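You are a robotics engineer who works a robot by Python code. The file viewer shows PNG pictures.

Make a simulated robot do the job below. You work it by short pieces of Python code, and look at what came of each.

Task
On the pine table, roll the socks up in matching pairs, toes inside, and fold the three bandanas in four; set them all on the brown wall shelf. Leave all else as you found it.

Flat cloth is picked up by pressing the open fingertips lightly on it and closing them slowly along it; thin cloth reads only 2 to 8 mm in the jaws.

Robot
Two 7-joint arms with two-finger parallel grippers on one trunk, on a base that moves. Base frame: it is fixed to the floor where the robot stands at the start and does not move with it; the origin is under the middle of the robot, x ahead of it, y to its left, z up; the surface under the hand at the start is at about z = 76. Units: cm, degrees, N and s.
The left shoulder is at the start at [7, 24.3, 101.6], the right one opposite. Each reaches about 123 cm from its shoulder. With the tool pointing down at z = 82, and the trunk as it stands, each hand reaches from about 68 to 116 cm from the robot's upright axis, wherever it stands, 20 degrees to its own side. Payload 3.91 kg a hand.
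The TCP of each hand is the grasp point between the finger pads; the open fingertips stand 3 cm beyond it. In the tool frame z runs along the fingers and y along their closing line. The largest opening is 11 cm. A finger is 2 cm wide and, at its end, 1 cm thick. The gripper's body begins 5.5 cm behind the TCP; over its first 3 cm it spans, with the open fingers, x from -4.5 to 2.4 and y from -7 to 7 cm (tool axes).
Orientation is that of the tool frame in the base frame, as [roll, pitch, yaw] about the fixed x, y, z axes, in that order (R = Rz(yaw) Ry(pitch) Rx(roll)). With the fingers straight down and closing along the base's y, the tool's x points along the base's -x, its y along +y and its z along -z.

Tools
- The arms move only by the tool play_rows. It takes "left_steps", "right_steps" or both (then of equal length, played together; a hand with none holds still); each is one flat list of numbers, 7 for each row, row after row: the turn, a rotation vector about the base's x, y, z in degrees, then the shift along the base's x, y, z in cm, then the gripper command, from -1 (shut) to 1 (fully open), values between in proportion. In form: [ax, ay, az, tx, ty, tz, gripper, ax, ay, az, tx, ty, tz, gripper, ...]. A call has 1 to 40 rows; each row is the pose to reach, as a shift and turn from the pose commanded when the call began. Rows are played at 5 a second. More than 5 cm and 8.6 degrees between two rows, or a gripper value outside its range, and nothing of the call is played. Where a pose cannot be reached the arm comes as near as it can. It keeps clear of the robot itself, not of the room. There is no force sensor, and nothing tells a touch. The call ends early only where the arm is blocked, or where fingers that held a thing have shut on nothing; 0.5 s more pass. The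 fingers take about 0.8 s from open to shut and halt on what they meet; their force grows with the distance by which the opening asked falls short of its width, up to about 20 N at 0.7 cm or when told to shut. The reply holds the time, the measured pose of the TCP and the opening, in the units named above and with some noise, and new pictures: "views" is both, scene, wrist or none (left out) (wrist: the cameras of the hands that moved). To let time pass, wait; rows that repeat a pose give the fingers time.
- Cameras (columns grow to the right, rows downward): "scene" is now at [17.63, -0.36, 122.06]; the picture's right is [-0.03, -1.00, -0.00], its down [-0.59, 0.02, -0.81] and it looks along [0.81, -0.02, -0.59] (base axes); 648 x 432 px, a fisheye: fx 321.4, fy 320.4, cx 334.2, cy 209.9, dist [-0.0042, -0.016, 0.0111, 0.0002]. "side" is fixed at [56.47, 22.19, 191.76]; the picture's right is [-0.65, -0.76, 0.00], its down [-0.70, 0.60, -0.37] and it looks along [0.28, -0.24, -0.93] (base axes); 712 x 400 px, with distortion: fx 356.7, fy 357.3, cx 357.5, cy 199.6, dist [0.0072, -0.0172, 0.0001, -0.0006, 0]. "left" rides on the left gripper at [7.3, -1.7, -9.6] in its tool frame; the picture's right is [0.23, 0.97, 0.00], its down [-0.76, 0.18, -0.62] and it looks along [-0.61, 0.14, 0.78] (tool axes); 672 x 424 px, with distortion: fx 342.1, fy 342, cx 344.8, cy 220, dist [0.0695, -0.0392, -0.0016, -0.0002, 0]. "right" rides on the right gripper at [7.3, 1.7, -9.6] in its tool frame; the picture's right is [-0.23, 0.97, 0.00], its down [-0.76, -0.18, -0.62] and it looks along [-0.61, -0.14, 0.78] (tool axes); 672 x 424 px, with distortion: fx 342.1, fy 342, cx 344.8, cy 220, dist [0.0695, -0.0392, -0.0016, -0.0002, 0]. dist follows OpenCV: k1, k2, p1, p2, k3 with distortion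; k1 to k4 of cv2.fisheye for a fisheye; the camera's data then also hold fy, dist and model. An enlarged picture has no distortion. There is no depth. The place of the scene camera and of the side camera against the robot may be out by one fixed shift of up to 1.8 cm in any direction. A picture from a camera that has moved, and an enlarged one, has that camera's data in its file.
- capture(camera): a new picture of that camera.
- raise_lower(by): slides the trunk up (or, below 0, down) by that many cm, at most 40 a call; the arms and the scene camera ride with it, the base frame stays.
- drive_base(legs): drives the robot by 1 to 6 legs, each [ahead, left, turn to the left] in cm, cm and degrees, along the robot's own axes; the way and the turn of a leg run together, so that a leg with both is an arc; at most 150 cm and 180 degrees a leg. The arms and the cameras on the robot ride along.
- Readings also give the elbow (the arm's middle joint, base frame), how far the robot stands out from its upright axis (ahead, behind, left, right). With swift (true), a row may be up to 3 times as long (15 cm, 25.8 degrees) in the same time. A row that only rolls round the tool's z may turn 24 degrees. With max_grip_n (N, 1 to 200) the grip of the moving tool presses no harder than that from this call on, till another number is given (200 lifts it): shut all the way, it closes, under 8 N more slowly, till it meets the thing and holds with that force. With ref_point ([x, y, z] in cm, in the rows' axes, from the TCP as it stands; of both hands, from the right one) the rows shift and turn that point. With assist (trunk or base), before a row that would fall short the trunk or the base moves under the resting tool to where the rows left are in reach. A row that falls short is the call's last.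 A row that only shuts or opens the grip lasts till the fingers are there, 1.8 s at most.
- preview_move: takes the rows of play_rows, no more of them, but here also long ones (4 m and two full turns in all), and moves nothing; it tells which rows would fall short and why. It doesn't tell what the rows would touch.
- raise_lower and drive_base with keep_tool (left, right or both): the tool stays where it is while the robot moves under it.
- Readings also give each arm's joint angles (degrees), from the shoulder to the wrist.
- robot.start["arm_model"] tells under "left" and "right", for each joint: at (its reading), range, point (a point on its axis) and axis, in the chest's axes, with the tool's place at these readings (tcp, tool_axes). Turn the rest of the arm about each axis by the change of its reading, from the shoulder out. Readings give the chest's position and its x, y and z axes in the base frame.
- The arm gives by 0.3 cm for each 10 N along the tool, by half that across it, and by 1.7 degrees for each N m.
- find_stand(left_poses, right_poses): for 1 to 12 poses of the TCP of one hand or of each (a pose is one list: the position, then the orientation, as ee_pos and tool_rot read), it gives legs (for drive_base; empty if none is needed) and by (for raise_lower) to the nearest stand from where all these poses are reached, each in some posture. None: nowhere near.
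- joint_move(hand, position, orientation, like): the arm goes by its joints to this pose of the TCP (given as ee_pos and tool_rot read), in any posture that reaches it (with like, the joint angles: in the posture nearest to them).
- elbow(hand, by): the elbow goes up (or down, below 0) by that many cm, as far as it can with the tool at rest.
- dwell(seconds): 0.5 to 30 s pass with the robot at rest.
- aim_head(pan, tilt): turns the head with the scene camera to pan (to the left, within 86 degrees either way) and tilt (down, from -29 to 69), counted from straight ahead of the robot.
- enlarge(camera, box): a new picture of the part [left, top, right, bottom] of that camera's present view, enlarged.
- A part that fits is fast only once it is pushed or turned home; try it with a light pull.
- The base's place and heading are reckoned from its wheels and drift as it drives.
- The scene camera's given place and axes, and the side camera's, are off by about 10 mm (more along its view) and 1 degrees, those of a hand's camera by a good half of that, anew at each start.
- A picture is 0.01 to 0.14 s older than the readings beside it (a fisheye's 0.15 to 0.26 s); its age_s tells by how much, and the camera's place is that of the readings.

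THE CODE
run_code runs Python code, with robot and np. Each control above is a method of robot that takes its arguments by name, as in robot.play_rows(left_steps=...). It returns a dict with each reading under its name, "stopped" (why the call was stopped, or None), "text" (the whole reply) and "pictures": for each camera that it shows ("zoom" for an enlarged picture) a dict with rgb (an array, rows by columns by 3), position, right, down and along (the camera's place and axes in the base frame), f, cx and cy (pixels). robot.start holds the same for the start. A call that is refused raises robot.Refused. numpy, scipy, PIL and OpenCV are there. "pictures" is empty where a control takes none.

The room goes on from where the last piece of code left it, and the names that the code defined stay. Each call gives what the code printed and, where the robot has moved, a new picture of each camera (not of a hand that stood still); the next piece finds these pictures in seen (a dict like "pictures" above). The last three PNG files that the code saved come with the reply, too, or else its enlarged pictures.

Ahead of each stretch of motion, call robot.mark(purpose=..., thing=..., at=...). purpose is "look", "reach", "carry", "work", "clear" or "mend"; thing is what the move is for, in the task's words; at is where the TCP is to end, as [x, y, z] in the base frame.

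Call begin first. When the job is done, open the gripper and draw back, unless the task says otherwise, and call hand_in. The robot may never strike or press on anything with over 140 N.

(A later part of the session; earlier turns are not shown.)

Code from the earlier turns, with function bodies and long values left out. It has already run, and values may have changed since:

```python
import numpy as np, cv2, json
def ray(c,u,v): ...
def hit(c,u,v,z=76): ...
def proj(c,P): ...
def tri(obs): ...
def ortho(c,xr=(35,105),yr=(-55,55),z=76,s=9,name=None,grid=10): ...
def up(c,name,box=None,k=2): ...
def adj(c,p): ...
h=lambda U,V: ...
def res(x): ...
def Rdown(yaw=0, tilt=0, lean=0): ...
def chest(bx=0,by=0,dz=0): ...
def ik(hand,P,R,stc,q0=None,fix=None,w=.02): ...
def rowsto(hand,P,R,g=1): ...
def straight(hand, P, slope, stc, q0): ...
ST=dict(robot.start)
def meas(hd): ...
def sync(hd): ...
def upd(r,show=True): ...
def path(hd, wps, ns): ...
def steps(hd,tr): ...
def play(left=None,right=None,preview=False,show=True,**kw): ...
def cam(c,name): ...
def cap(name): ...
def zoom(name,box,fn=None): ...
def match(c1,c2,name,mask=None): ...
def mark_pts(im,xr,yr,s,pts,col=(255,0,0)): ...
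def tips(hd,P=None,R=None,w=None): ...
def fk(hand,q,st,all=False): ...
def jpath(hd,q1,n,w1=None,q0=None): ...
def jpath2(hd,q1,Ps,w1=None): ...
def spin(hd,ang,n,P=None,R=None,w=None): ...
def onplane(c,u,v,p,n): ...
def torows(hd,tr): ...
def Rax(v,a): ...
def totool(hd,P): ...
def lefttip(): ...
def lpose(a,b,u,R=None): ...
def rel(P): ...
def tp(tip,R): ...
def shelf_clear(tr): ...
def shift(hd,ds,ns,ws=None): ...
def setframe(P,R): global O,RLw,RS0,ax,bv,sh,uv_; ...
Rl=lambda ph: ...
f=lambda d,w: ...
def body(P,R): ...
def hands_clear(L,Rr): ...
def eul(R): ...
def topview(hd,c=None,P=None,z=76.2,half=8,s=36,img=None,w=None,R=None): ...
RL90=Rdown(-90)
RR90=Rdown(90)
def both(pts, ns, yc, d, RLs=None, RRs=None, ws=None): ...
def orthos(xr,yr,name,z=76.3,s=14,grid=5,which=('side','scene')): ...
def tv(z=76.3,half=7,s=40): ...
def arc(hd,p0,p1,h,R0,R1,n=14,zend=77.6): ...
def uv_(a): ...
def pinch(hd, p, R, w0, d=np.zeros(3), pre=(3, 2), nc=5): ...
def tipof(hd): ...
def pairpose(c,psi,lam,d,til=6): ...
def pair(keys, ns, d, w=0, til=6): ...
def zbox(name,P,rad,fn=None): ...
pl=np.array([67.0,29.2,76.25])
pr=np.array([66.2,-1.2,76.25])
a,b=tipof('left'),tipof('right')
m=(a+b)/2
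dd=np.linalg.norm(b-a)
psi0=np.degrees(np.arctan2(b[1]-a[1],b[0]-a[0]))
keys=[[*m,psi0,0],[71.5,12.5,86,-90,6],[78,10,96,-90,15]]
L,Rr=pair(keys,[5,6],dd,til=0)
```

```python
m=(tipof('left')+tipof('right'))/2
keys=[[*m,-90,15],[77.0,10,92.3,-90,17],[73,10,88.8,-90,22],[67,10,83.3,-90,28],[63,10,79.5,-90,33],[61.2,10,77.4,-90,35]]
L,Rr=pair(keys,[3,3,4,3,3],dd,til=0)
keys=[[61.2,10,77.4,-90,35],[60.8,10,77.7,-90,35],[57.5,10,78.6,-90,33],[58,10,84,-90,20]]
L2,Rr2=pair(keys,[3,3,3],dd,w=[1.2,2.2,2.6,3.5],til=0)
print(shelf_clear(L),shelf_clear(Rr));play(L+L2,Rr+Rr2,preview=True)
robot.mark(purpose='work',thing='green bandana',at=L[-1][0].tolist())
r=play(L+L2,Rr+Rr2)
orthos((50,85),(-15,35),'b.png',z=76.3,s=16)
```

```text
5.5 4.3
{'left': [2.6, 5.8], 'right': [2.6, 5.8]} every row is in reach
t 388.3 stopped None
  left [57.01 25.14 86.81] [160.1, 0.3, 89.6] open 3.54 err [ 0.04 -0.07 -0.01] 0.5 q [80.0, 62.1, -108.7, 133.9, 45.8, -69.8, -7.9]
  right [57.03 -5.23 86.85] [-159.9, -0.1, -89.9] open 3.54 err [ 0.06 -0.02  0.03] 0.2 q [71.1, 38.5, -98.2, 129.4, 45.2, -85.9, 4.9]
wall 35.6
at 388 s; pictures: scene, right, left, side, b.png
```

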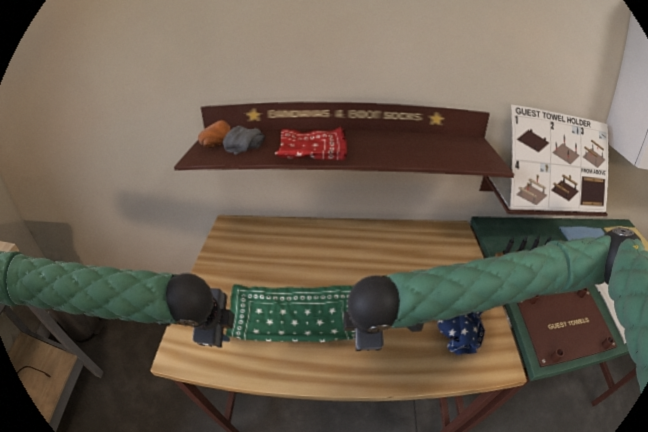

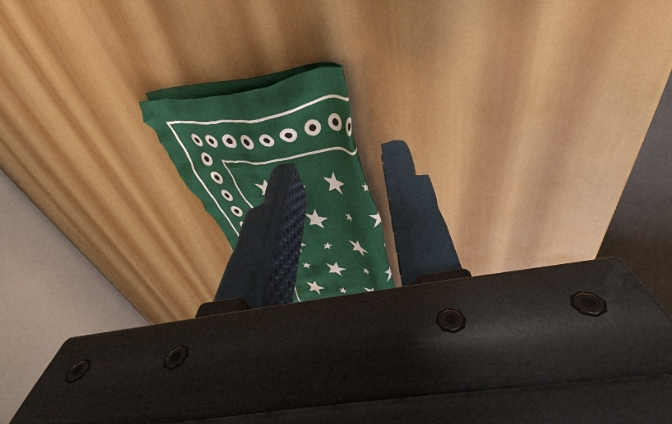

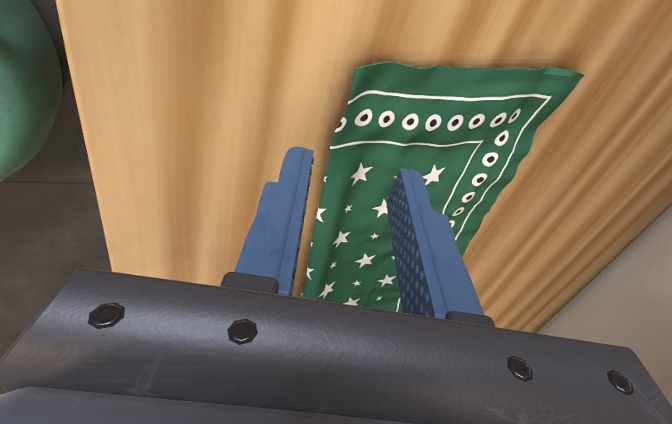

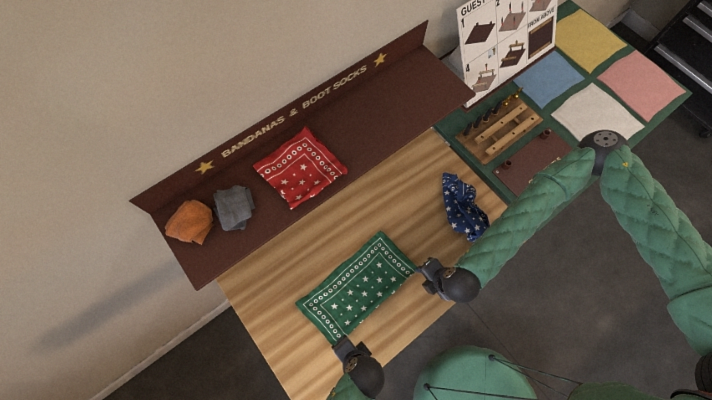

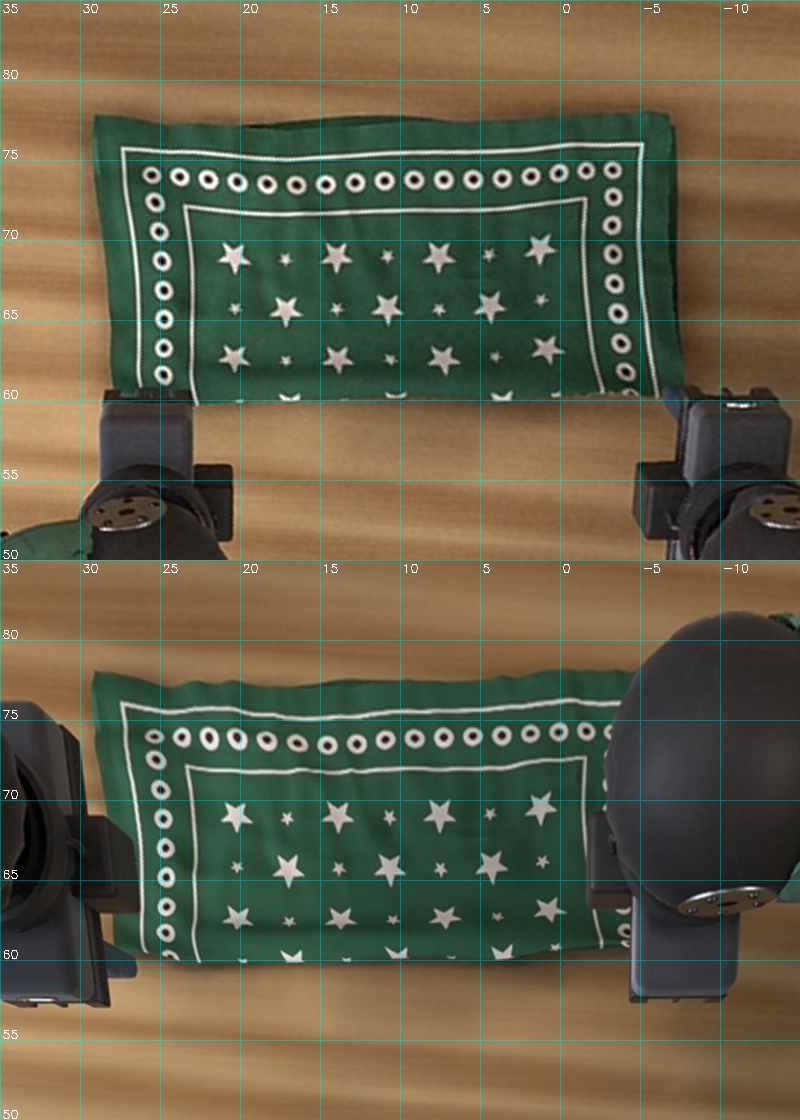

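```python
RN=Rdown(2,6);RF=Rdown(182,6)
pn=np.array([62.4,10.4,79.]);pf=np.array([74.9,10.85,79.])
L=path('left',[(tp([59,19,84],RN),Rdown(-35,4,7),5.2),(tp(pn,RN),RN,5.2)],[8,7])
Rr=path('right',[(tp([72,2,85],RF),Rdown(145,4,-7),5.2),(tp(pf,RF),RF,5.2)],[8,7])
print(hands_clear(L,Rr),shelf_clear(Rr));play(L,Rr,preview=True)
robot.mark(purpose='reach',thing='green bandana',at=L[-1][0].tolist())
r=play(L,Rr)
tv()
```

```text
4.6 6.3
{'left': [2.0, 7.0], 'right': [2.7, 7.2]} every row is in reach
t 391.8 stopped None
  left [62.1  10.34 81.96] [-179.6, 6.1, -178.1] open 5.24 err [ 0.01 -0.05 -0.02] 0.4 q [67.5, 42.2, -93.5, 119.0, 59.4, -80.8, 81.8]
  right [75.24 10.87 81.95] [180.0, 6.0, 2.2] open 5.24 err [ 0.03  0.01 -0.03] 0.2 q [78.6, 14.6, -101.4, 85.7, 84.9, -76.9, -109.9]
wall 3.2
at 392 s; pictures: scene, right, left, side, a.png
```

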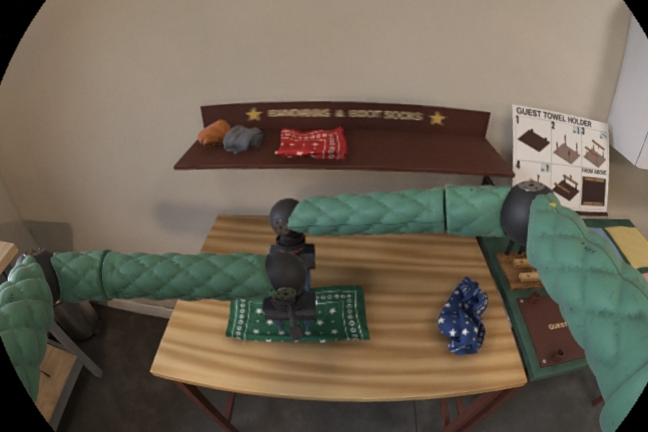

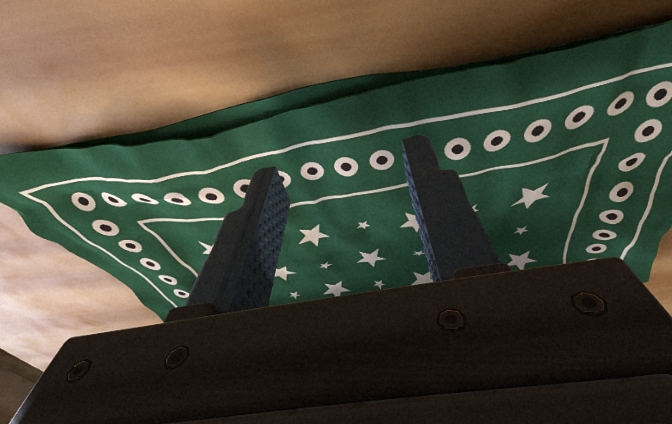

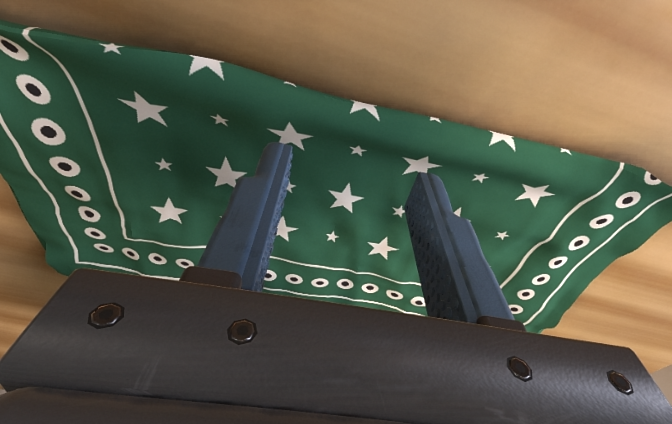

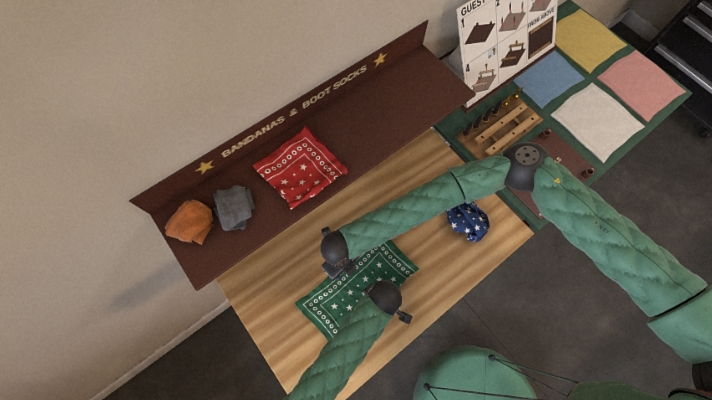

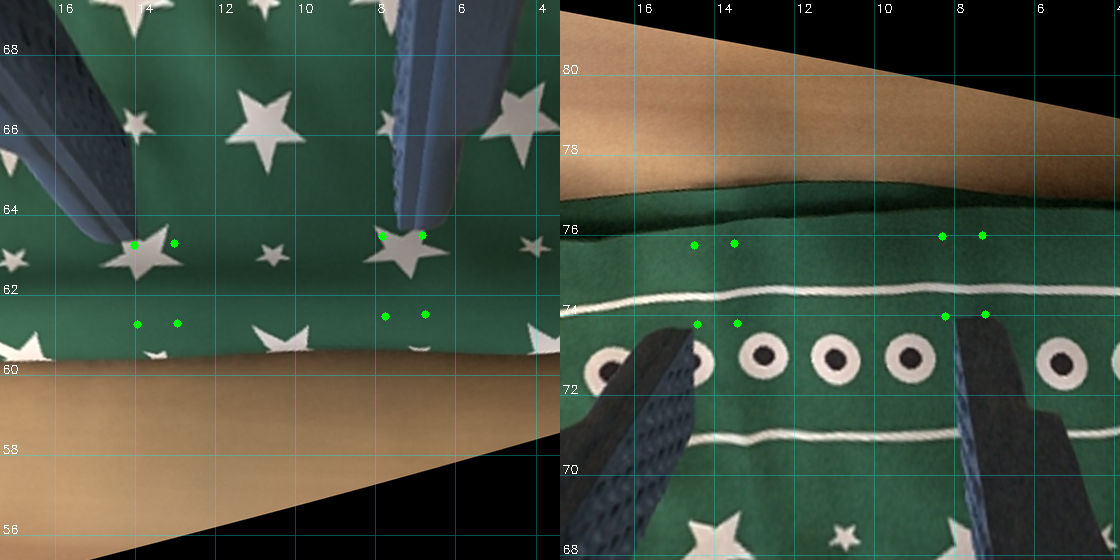

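```python
pn=np.array([62.5,10.45,76.1]);pf=np.array([74.85,10.9,76.1])
L=pinch('left',pn,RN,5.2,pre=(2,2),nc=6);Rr=pinch('right',pf,RF,5.2,pre=(2,2),nc=6)
r=play(L,Rr)
zr=zoom('right',[240,40,440,220],'a.png');zl=zoom('left',[250,50,450,230],'b.png')
```

```text
t 400.6 stopped None
  left [62.25 10.35 79.35] [-179.6, 6.0, -178.0] open 0.74 err [ 0.06 -0.09  0.27] 0.4 q [65.6, 41.7, -93.9, 116.9, 57.8, -79.3, 81.0]
  right [75.22 10.92 79.41] [180.0, 6.3, 2.3] open 0.86 err [0.06 0.01 0.33] 0.4 q [76.7, 13.9, -101.7, 83.7, 84.0, -76.1, -111.0]
wall 43.4
at 401 s; pictures: scene, right, left, side, a.png, b.png
```

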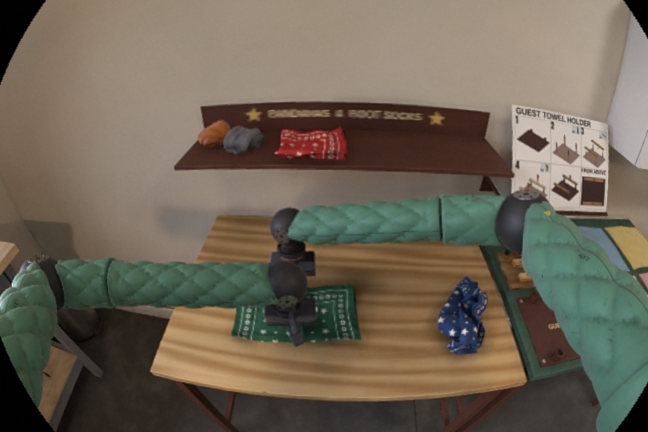

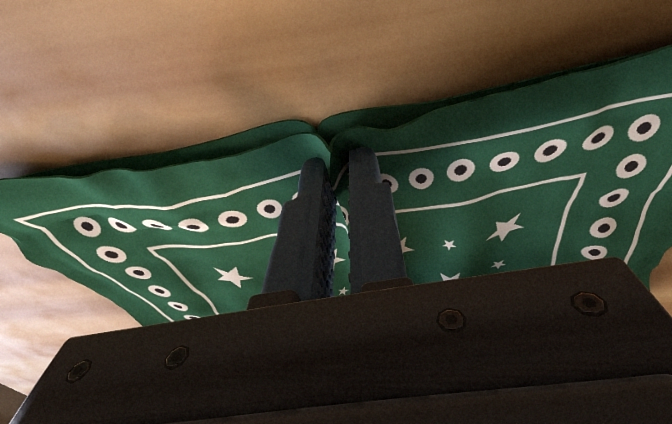

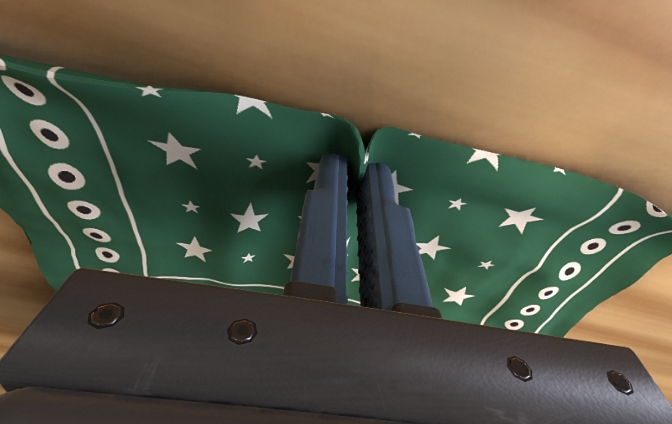

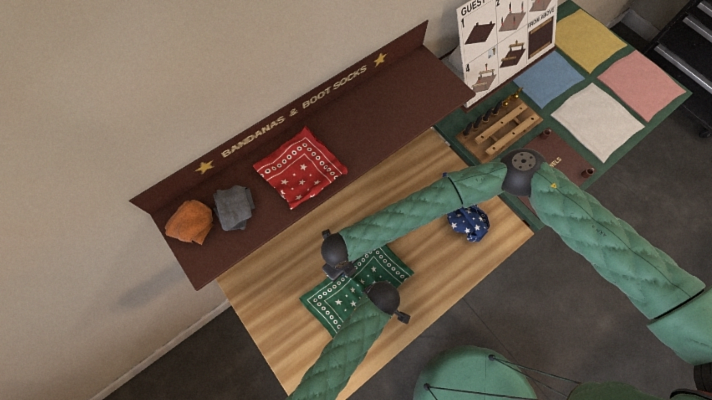

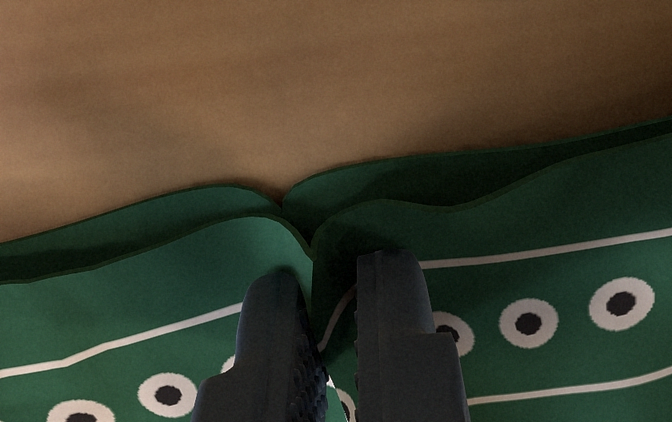

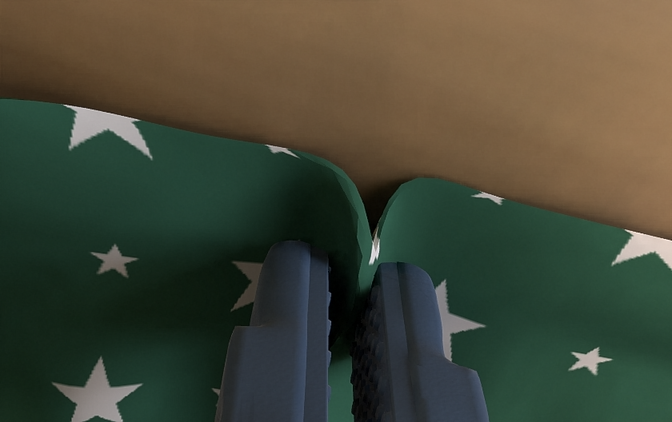

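```python
a,b=tipof('left'),tipof('right');m=(a+b)/2;dd=np.linalg.norm(b-a);psi0=np.degrees(np.arctan2(b[1]-a[1],b[0]-a[0]));print(m,dd,psi0)
keys=[[*m,psi0,0],[68.5,10.65,80,psi0,0],[67.5,10.6,89,psi0,0],[66.5,9.5,97,-6,0]]
L,Rr=pair(keys,[4,5,4],dd)
print(hands_clear(L,Rr),shelf_clear(Rr))
robot.mark(purpose='work',thing='green bandana',at=L[-1][0].tolist())
r=play(L,Rr)
m=(tipof('left')+tipof('right'))/2
z1=zbox('scene',m-[0,0,7],11,'a.png')
```

```text
[68.675 10.675 76.1  ] 12.358195661179664 2.0867772755707694
4.5 1.3
t 404.3 stopped None
  left [ 60.    10.03 100.04] [-179.7, 6.1, 174.0] open 0.27 err [-0.04 -0.15  0.06] 0.3 q [78.7, 44.3, -86.2, 128.3, 74.6, -90.2, 77.5]
  right [72.94  8.75 99.92] [180.0, 6.1, -5.6] open 0.34 err [-0.02 -0.07 -0.06] 0.4 q [88.4, 20.0, -95.3, 96.9, 93.3, -84.9, -97.7]
wall 17.8
at 405 s; pictures: scene, right, left, side, a.png
```

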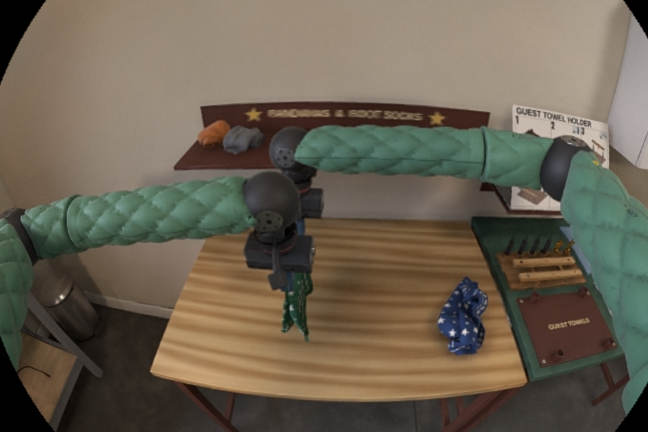

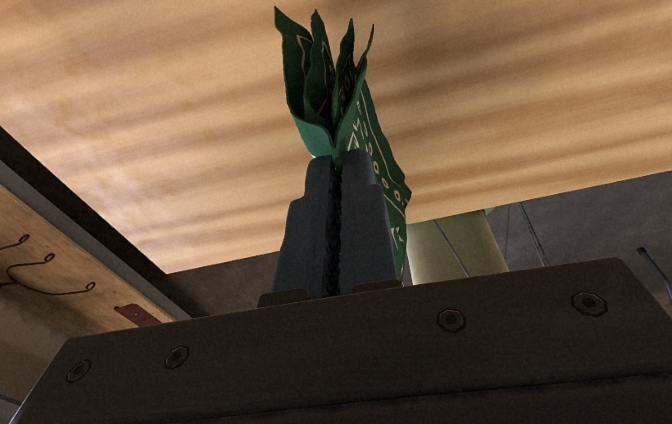

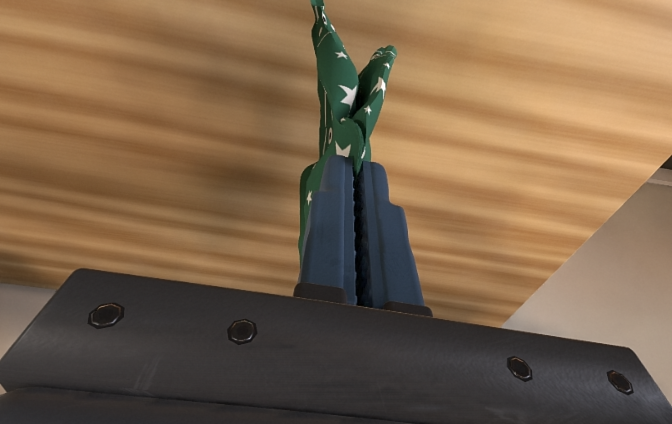

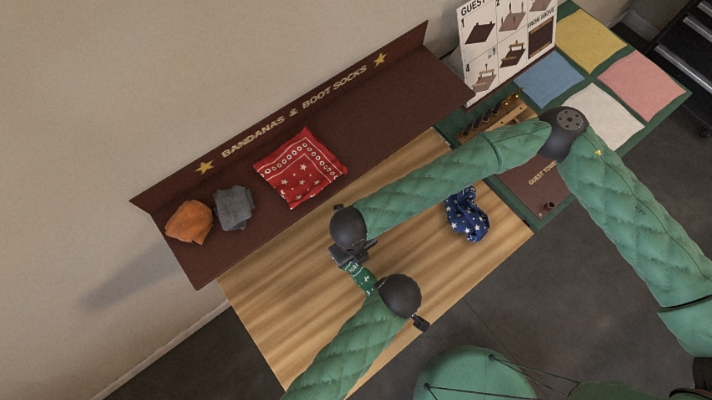

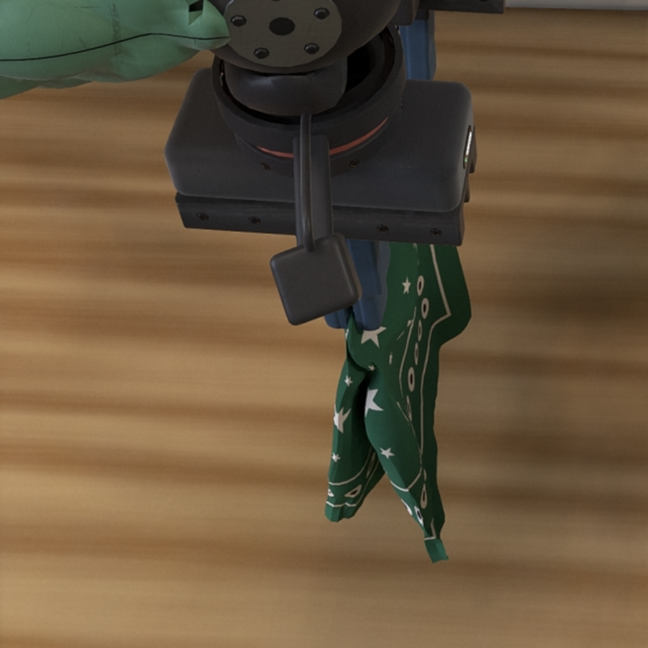

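```python
zr=zoom('right',[240,0,440,190],'a.png');zl=zoom('left',[250,0,450,190],'b.png')
z2=zbox('side',m-[0,0,7],11,'c.png')
```

```text
at 406 s; pictures: a.png, b.png, c.png
```

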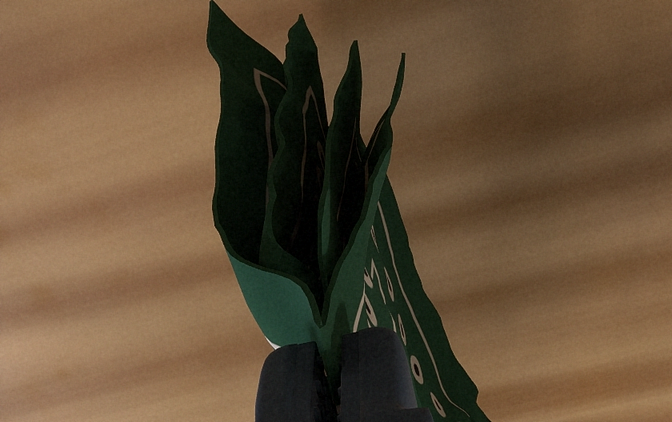

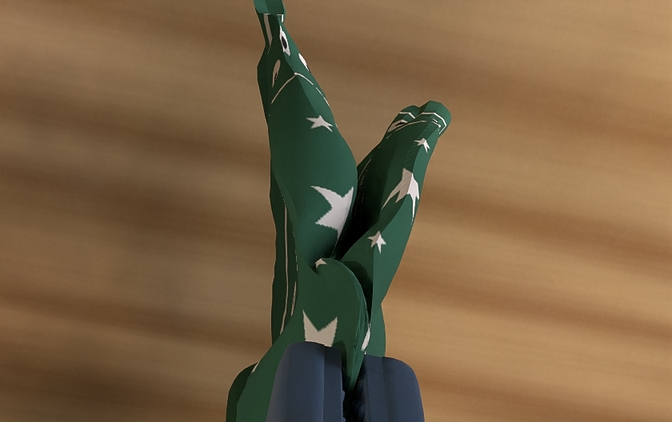

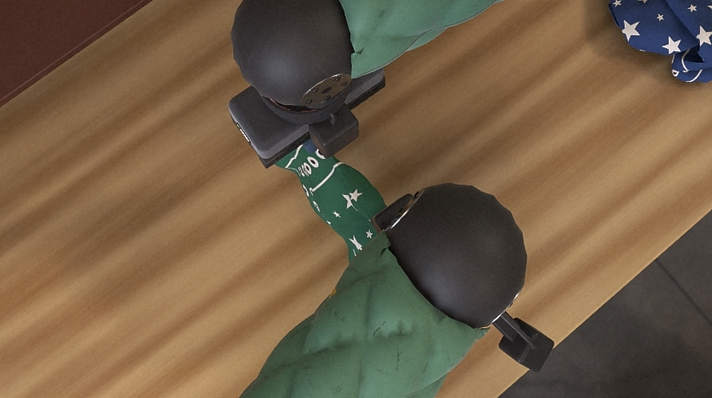

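```python
def laykeys(m,psi,z0,ln,lam0,lam1,zend=1.5):
    u,n=uv_(psi);K=[[*m,psi,lam0]]
    for s,h,f in[(1.0,ln-1.2,.1),(.28*ln,.74*ln,.35),(.62*ln,.43*ln,.65),(.85*ln,.21*ln,.9),(.96*ln,zend,1)]:
        p=np.array(m)-s*n;K.append([p[0],p[1],z0+h,psi,lam0+(lam1-lam0)*f])
    return K
keys=laykeys(m+[0,2,0],-6,76,17.2,0,22);keys[0][:3]=m
L,Rr=pair(keys,[3,3,4,3,3],dd)
print(np.round(keys,1),hands_clear(L,Rr),shelf_clear(Rr));play(L,Rr,preview=True)
robot.mark(purpose='work',thing='green bandana',at=L[-1][0].tolist())
r=play(L,Rr)
orthos((50,85),(-15,25),'b.png',z=76.5,s=18)
```

```text
[[66.5  9.5 97.  -6.   0. ]
 [66.4 10.5 92.  -6.   2.2]
 [66.   6.7 88.7 -6.   7.7]
 [65.4  0.9 83.4 -6.  14.3]
 [65.  -3.  79.6 -6.  19.8]
 [64.8 -4.9 77.5 -6.  22. ]] 4.5 1.5
{'left': [2.1, 2.0], 'right': [2.1, 2.0]} every row is in reach
t 409.8 stopped None
  left [58.22 -5.68 80.38] [157.9, 5.6, 171.5] open 0.3 err [ 0.02 -0.33  0.11] 0.2 q [70.7, 17.2, -101.9, 109.5, 59.7, -102.2, 88.9]
  right [71.1  -6.8  80.19] [-157.9, 5.3, -3.5] open 0.34 err [-0.01 -0.09 -0.08] 0.4 q [70.7, 40.1, -95.6, 102.5, 85.3, -57.6, -115.7]
wall 32.2
at 411 s; pictures: scene, right, left, side, b.png
```

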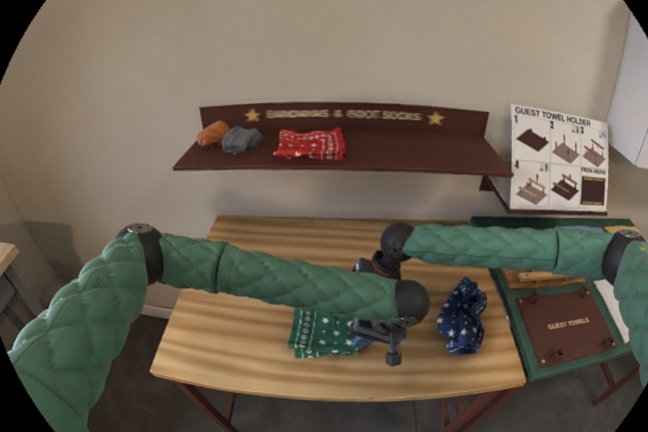

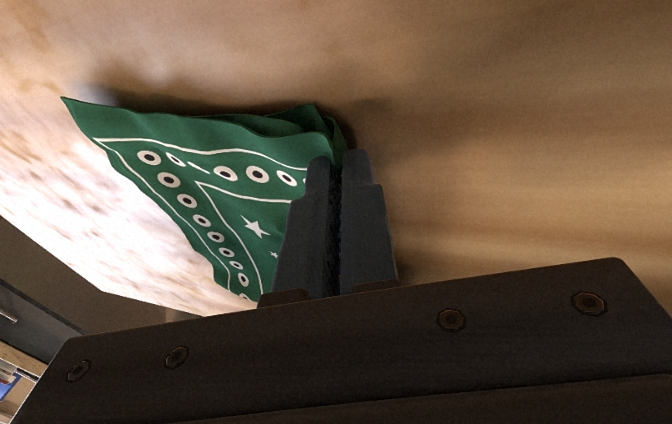

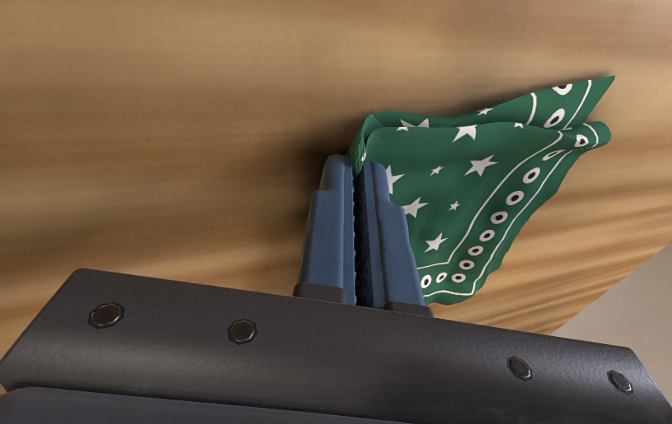

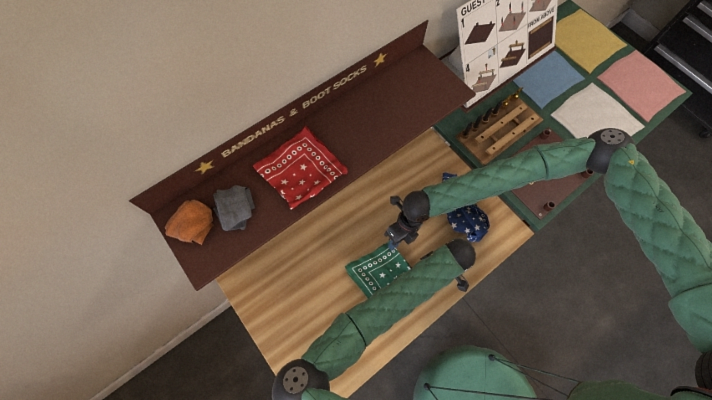

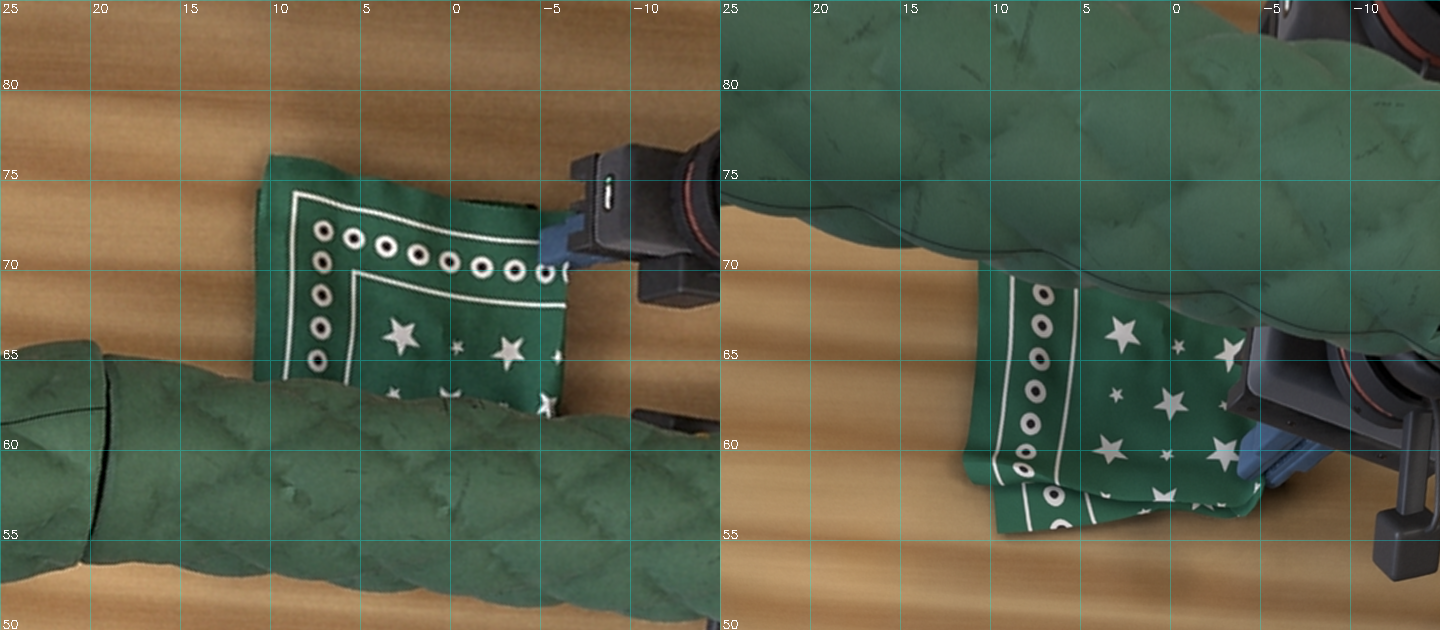

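```python
m=(tipof('left')+tipof('right'))/2;u,n=uv_(-6)
keys=[[*m,-6,22],[*(m-.9*n+[0,0,.3]),-6,18],[*(m-.6*n+[0,0,2.0]),-6,3]]
L,Rr=pair(keys,[3,4],dd,w=[1.2,3.8,4.0])
robot.mark(purpose='reach',thing='green bandana',at=L[-1][0].tolist())
r=play(L,Rr)
tv(z=77)
```

```text
t 413.2 stopped None
  left [58.21 -5.04 82.47] [176.8, 6.2, 173.5] open 3.83 err [-0.03 -0.05 -0.01] 0.3 q [68.3, 25.2, -95.7, 115.7, 58.7, -88.2, 86.6]
  right [71.24 -6.37 82.5 ] [-176.8, 5.9, -5.5] open 3.83 err [ 0.09 -0.02  0.02] 0.3 q [77.8, 34.1, -100.9, 101.8, 82.2, -73.3, -105.5]
wall 8.9
at 413 s; pictures: scene, right, left, side, a.png
```

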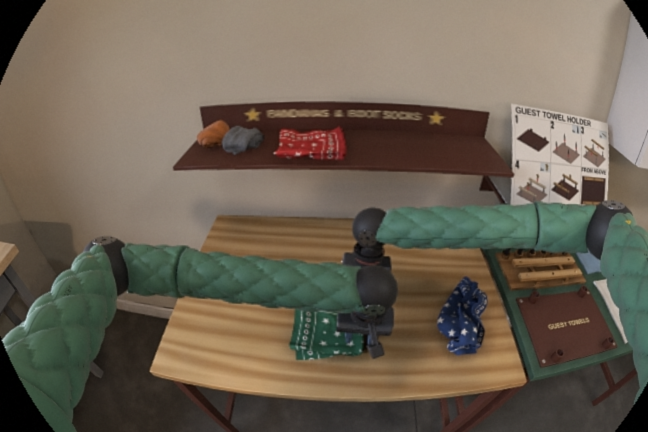

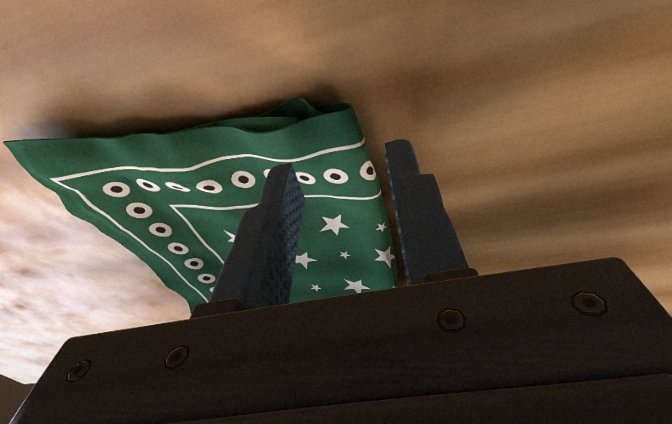

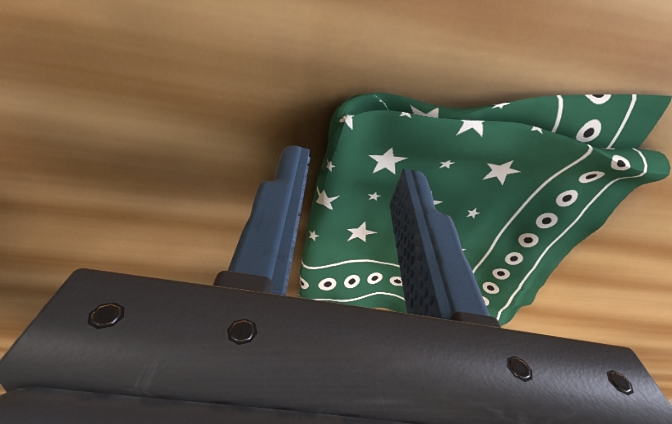

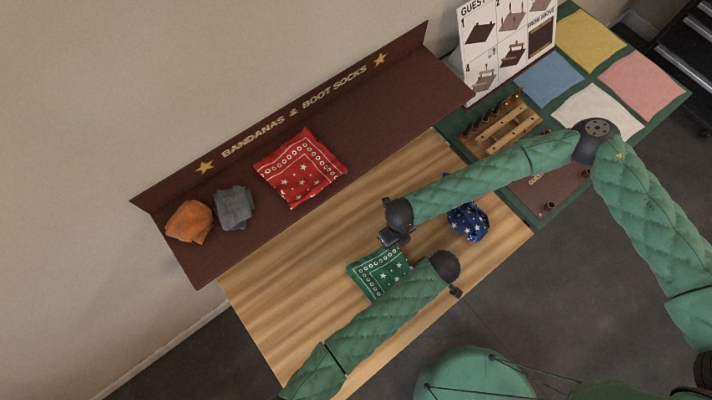

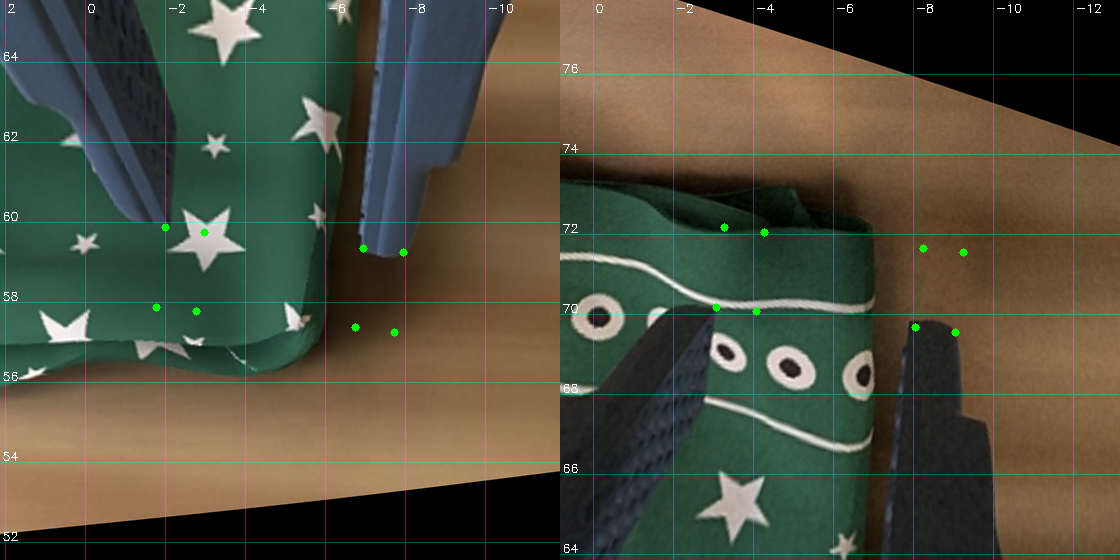

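```python
RN=Rdown(-5,6,2);RF=Rdown(175,6,-2);u,n=uv_(-5)
pn=np.array([58.8,-4.25,76.42]);pf=np.array([70.7,-5.15,76.42])
L=pinch('left',pn,RN,5.0,1.3*n,pre=(3,2),nc=4);Rr=pinch('right',pf,RF,5.2,1.3*n,pre=(3,2),nc=4)
print(hands_clear(L,Rr))
robot.mark(purpose='reach',thing='green bandana',at=L[-1][0].tolist())
r=play(L,Rr)
zr=zoom('right',[240,40,440,220],'a.png');zl=zoom('left',[250,50,450,230],'b.png')
```

```text
4.1
t 415.9 stopped None
  left [58.62 -3.11 79.6 ] [178.1, 6.1, 174.5] open 0.96 err [ 0.03 -0.08  0.2 ] 0.3 q [66.1, 27.5, -96.1, 114.9, 56.6, -85.2, 85.2]
  right [71.16 -3.96 79.55] [-178.2, 6.2, -4.5] open 1.21 err [0.04 0.03 0.15] 0.4 q [76.0, 30.7, -101.5, 98.8, 80.8, -73.5, -105.6]
wall 15.8
at 416 s; pictures: scene, right, left, side, a.png, b.png
```

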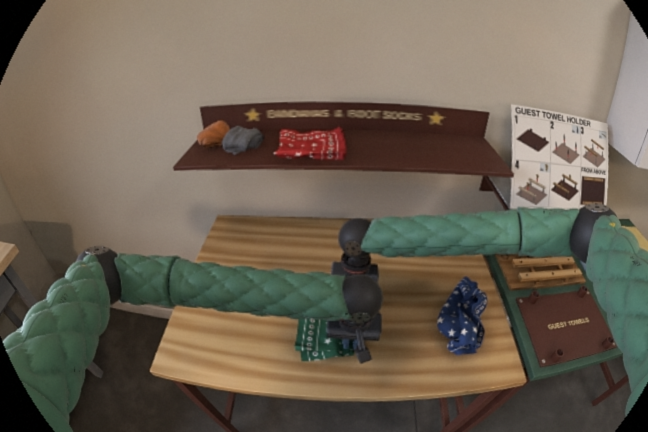

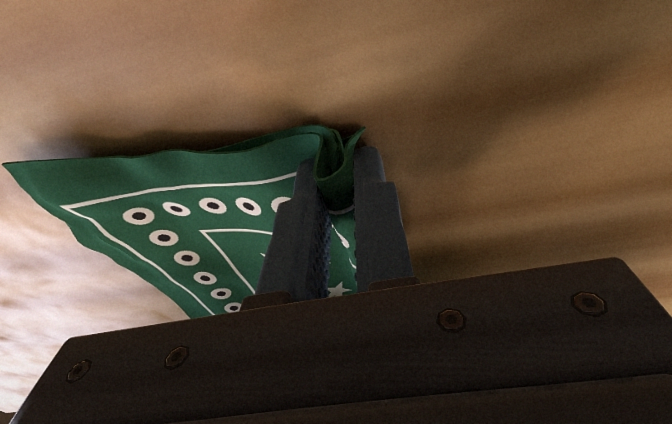

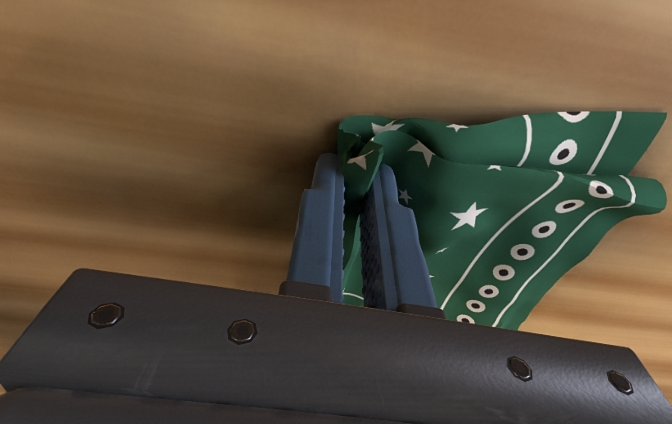

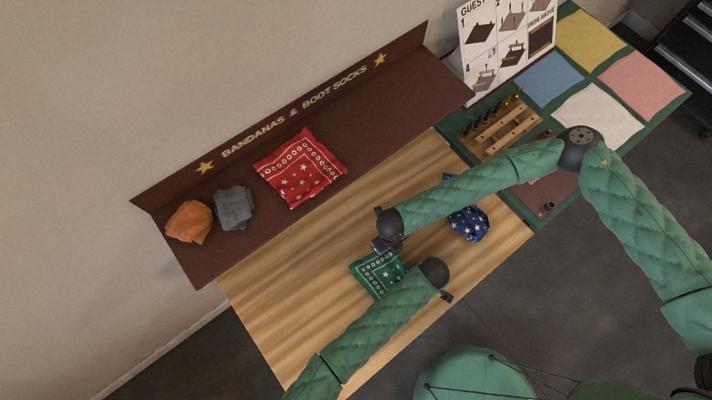

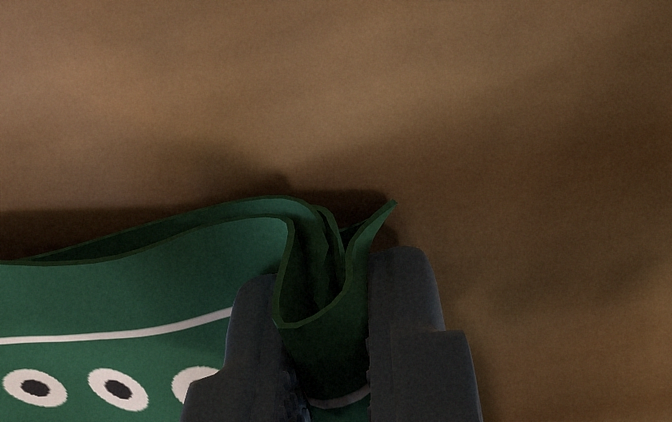

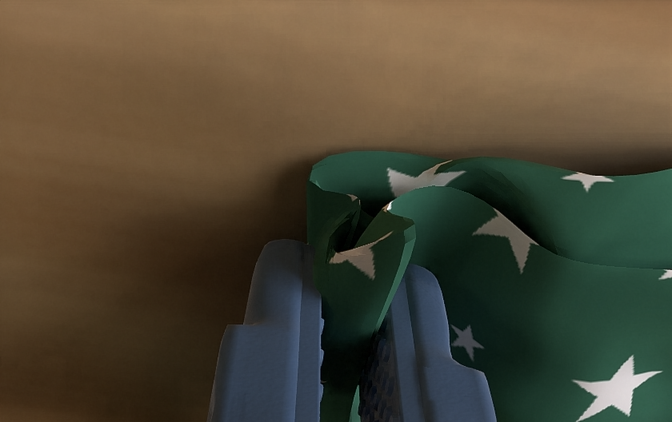

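```python
a,b=tipof('left'),tipof('right');m=(a+b)/2;dd=np.linalg.norm(b-a);psi0=np.degrees(np.arctan2(b[1]-a[1],b[0]-a[0]));print(m,dd,psi0)
keys=[[*m,psi0,2],[65,-1,85,-5,2],[65,-1,97,-15,3]]
L,Rr=pair(keys,[5,6],dd)
print(hands_clear(L,Rr),shelf_clear(Rr))
robot.mark(purpose='carry',thing='green bandana',at=[104,-9,131])
r=play(L,Rr)
m=(tipof('left')+tipof('right'))/2
zr=zoom('right',[240,0,440,190],'a.png');zl=zoom('left',[250,0,450,190],'b.png')
z1=zbox('scene',m-[0,0,7],11,'c.png')
```

```text
[64.86330247 -3.40494689 76.42      ] 11.933985084622835 -4.3250604347384565
4.1 3.0
t 419.1 stopped None
  left [58.85  0.41 99.97] [177.2, 6.1, 164.5] open 0.45 err [-0.04 -0.06 -0.01] 0.3 q [78.9, 32.4, -87.0, 125.2, 73.5, -94.3, 76.6]
  right [71.08 -2.77 99.96] [-176.9, 6.2, -14.6] open 1.18 err [ 0.05  0.01 -0.02] 0.2 q [86.8, 33.5, -93.5, 106.9, 91.7, -82.7, -92.1]
wall 19.3
at 420 s; pictures: scene, right, left, side, a.png, b.png, c.png
```

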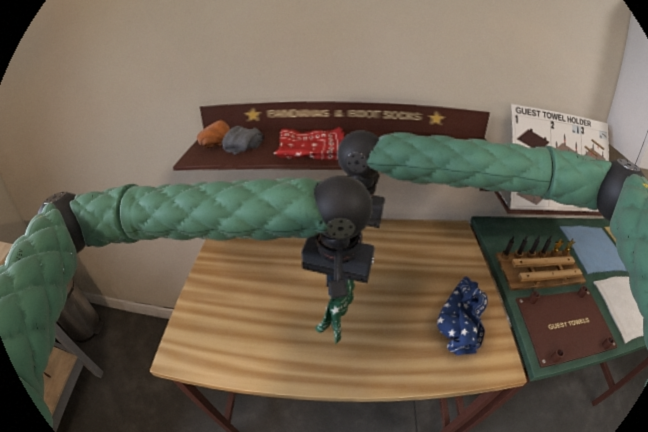

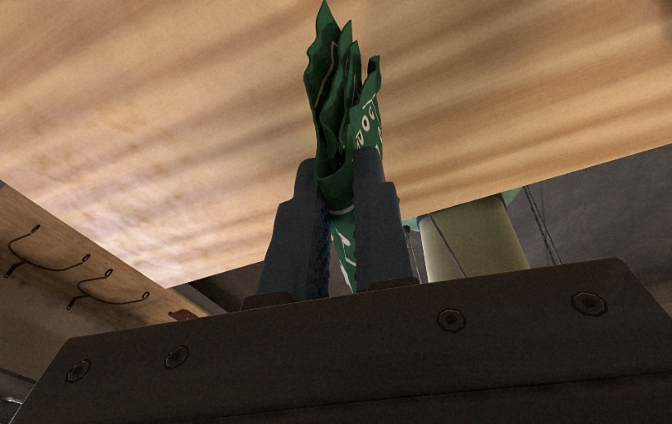

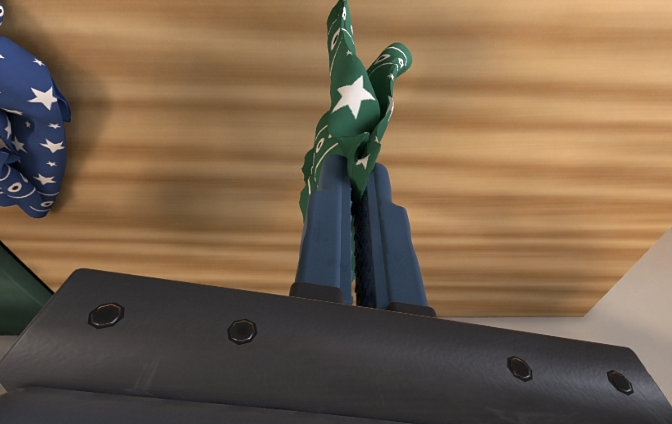

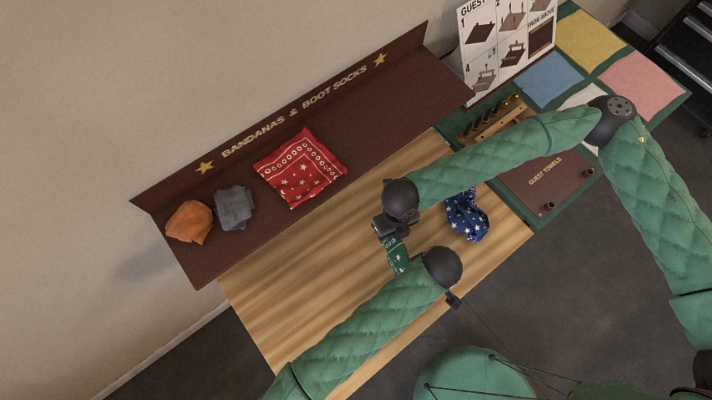

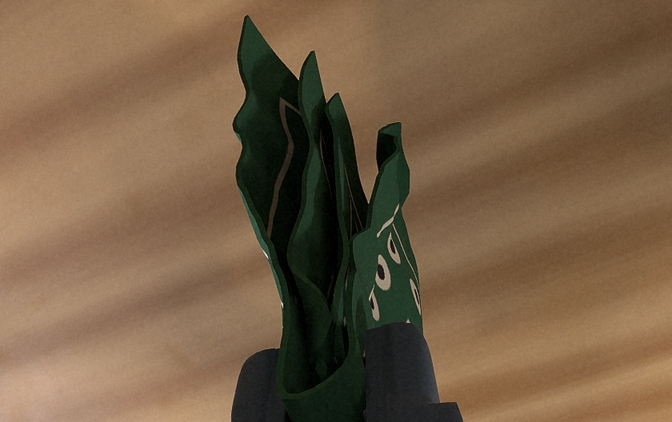

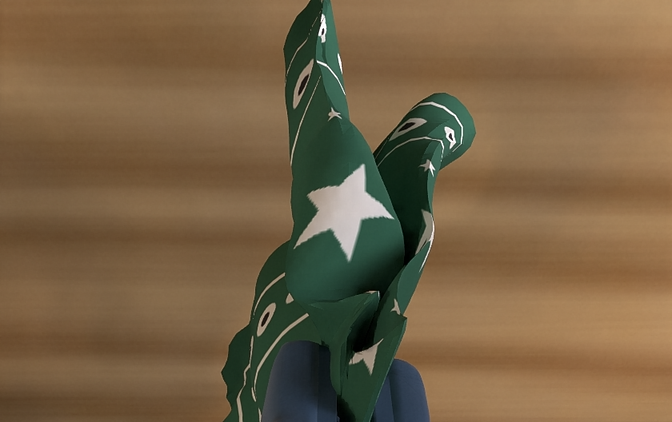

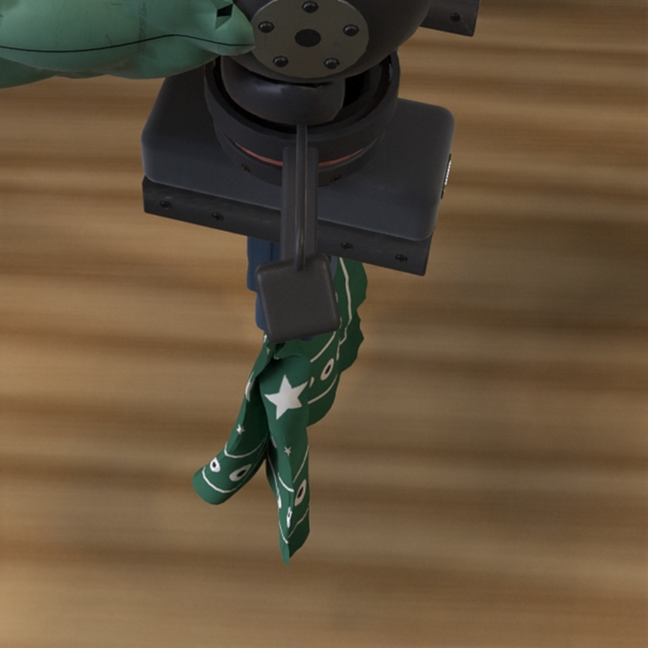

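```python
keys=[[*m,-15,3],[66,-4,111,-50,6],[70,-8,124.5,-84,14],[85,-12,129.5,-92.7,24],[104.4,-15,127.8,-92.7,30]]
L,Rr=pair(keys,[6,7,6,9],dd)
print(hands_clear(L,Rr),shelf_clear(L),shelf_clear(Rr));play(L,Rr,preview=True)
robot.mark(purpose='carry',thing='green bandana',at=L[-1][0].tolist())
r=play(L,Rr)
m=(tipof('left')+tipof('right'))/2
z1=zbox('scene',m-[0,0,9],13,'a.png');z2=zbox('side',m-[0,0,9],13,'b.png')
```

```text
4.1 17.6 3.4
{'left': [3.2, 7.0], 'right': [3.1, 7.0]} every row is in reach
t 427.5 stopped None
  left [103.29  -8.77 130.29] [150.2, 5.1, 84.1] open 0.45 err [ 0.08 -0.11 -0.09] 0.4 q [98.4, 10.2, -78.8, 62.1, 72.6, -80.4, -42.5]
  right [102.72 -21.3  130.22] [-149.8, 5.2, -89.8] open 1.12 err [ 0.11 -0.1  -0.16] 0.1 q [103.0, 34.7, -87.9, 75.1, 81.1, -75.5, -47.0]
wall 47.0
at 428 s; pictures: scene, right, left, side, a.png, b.png
```

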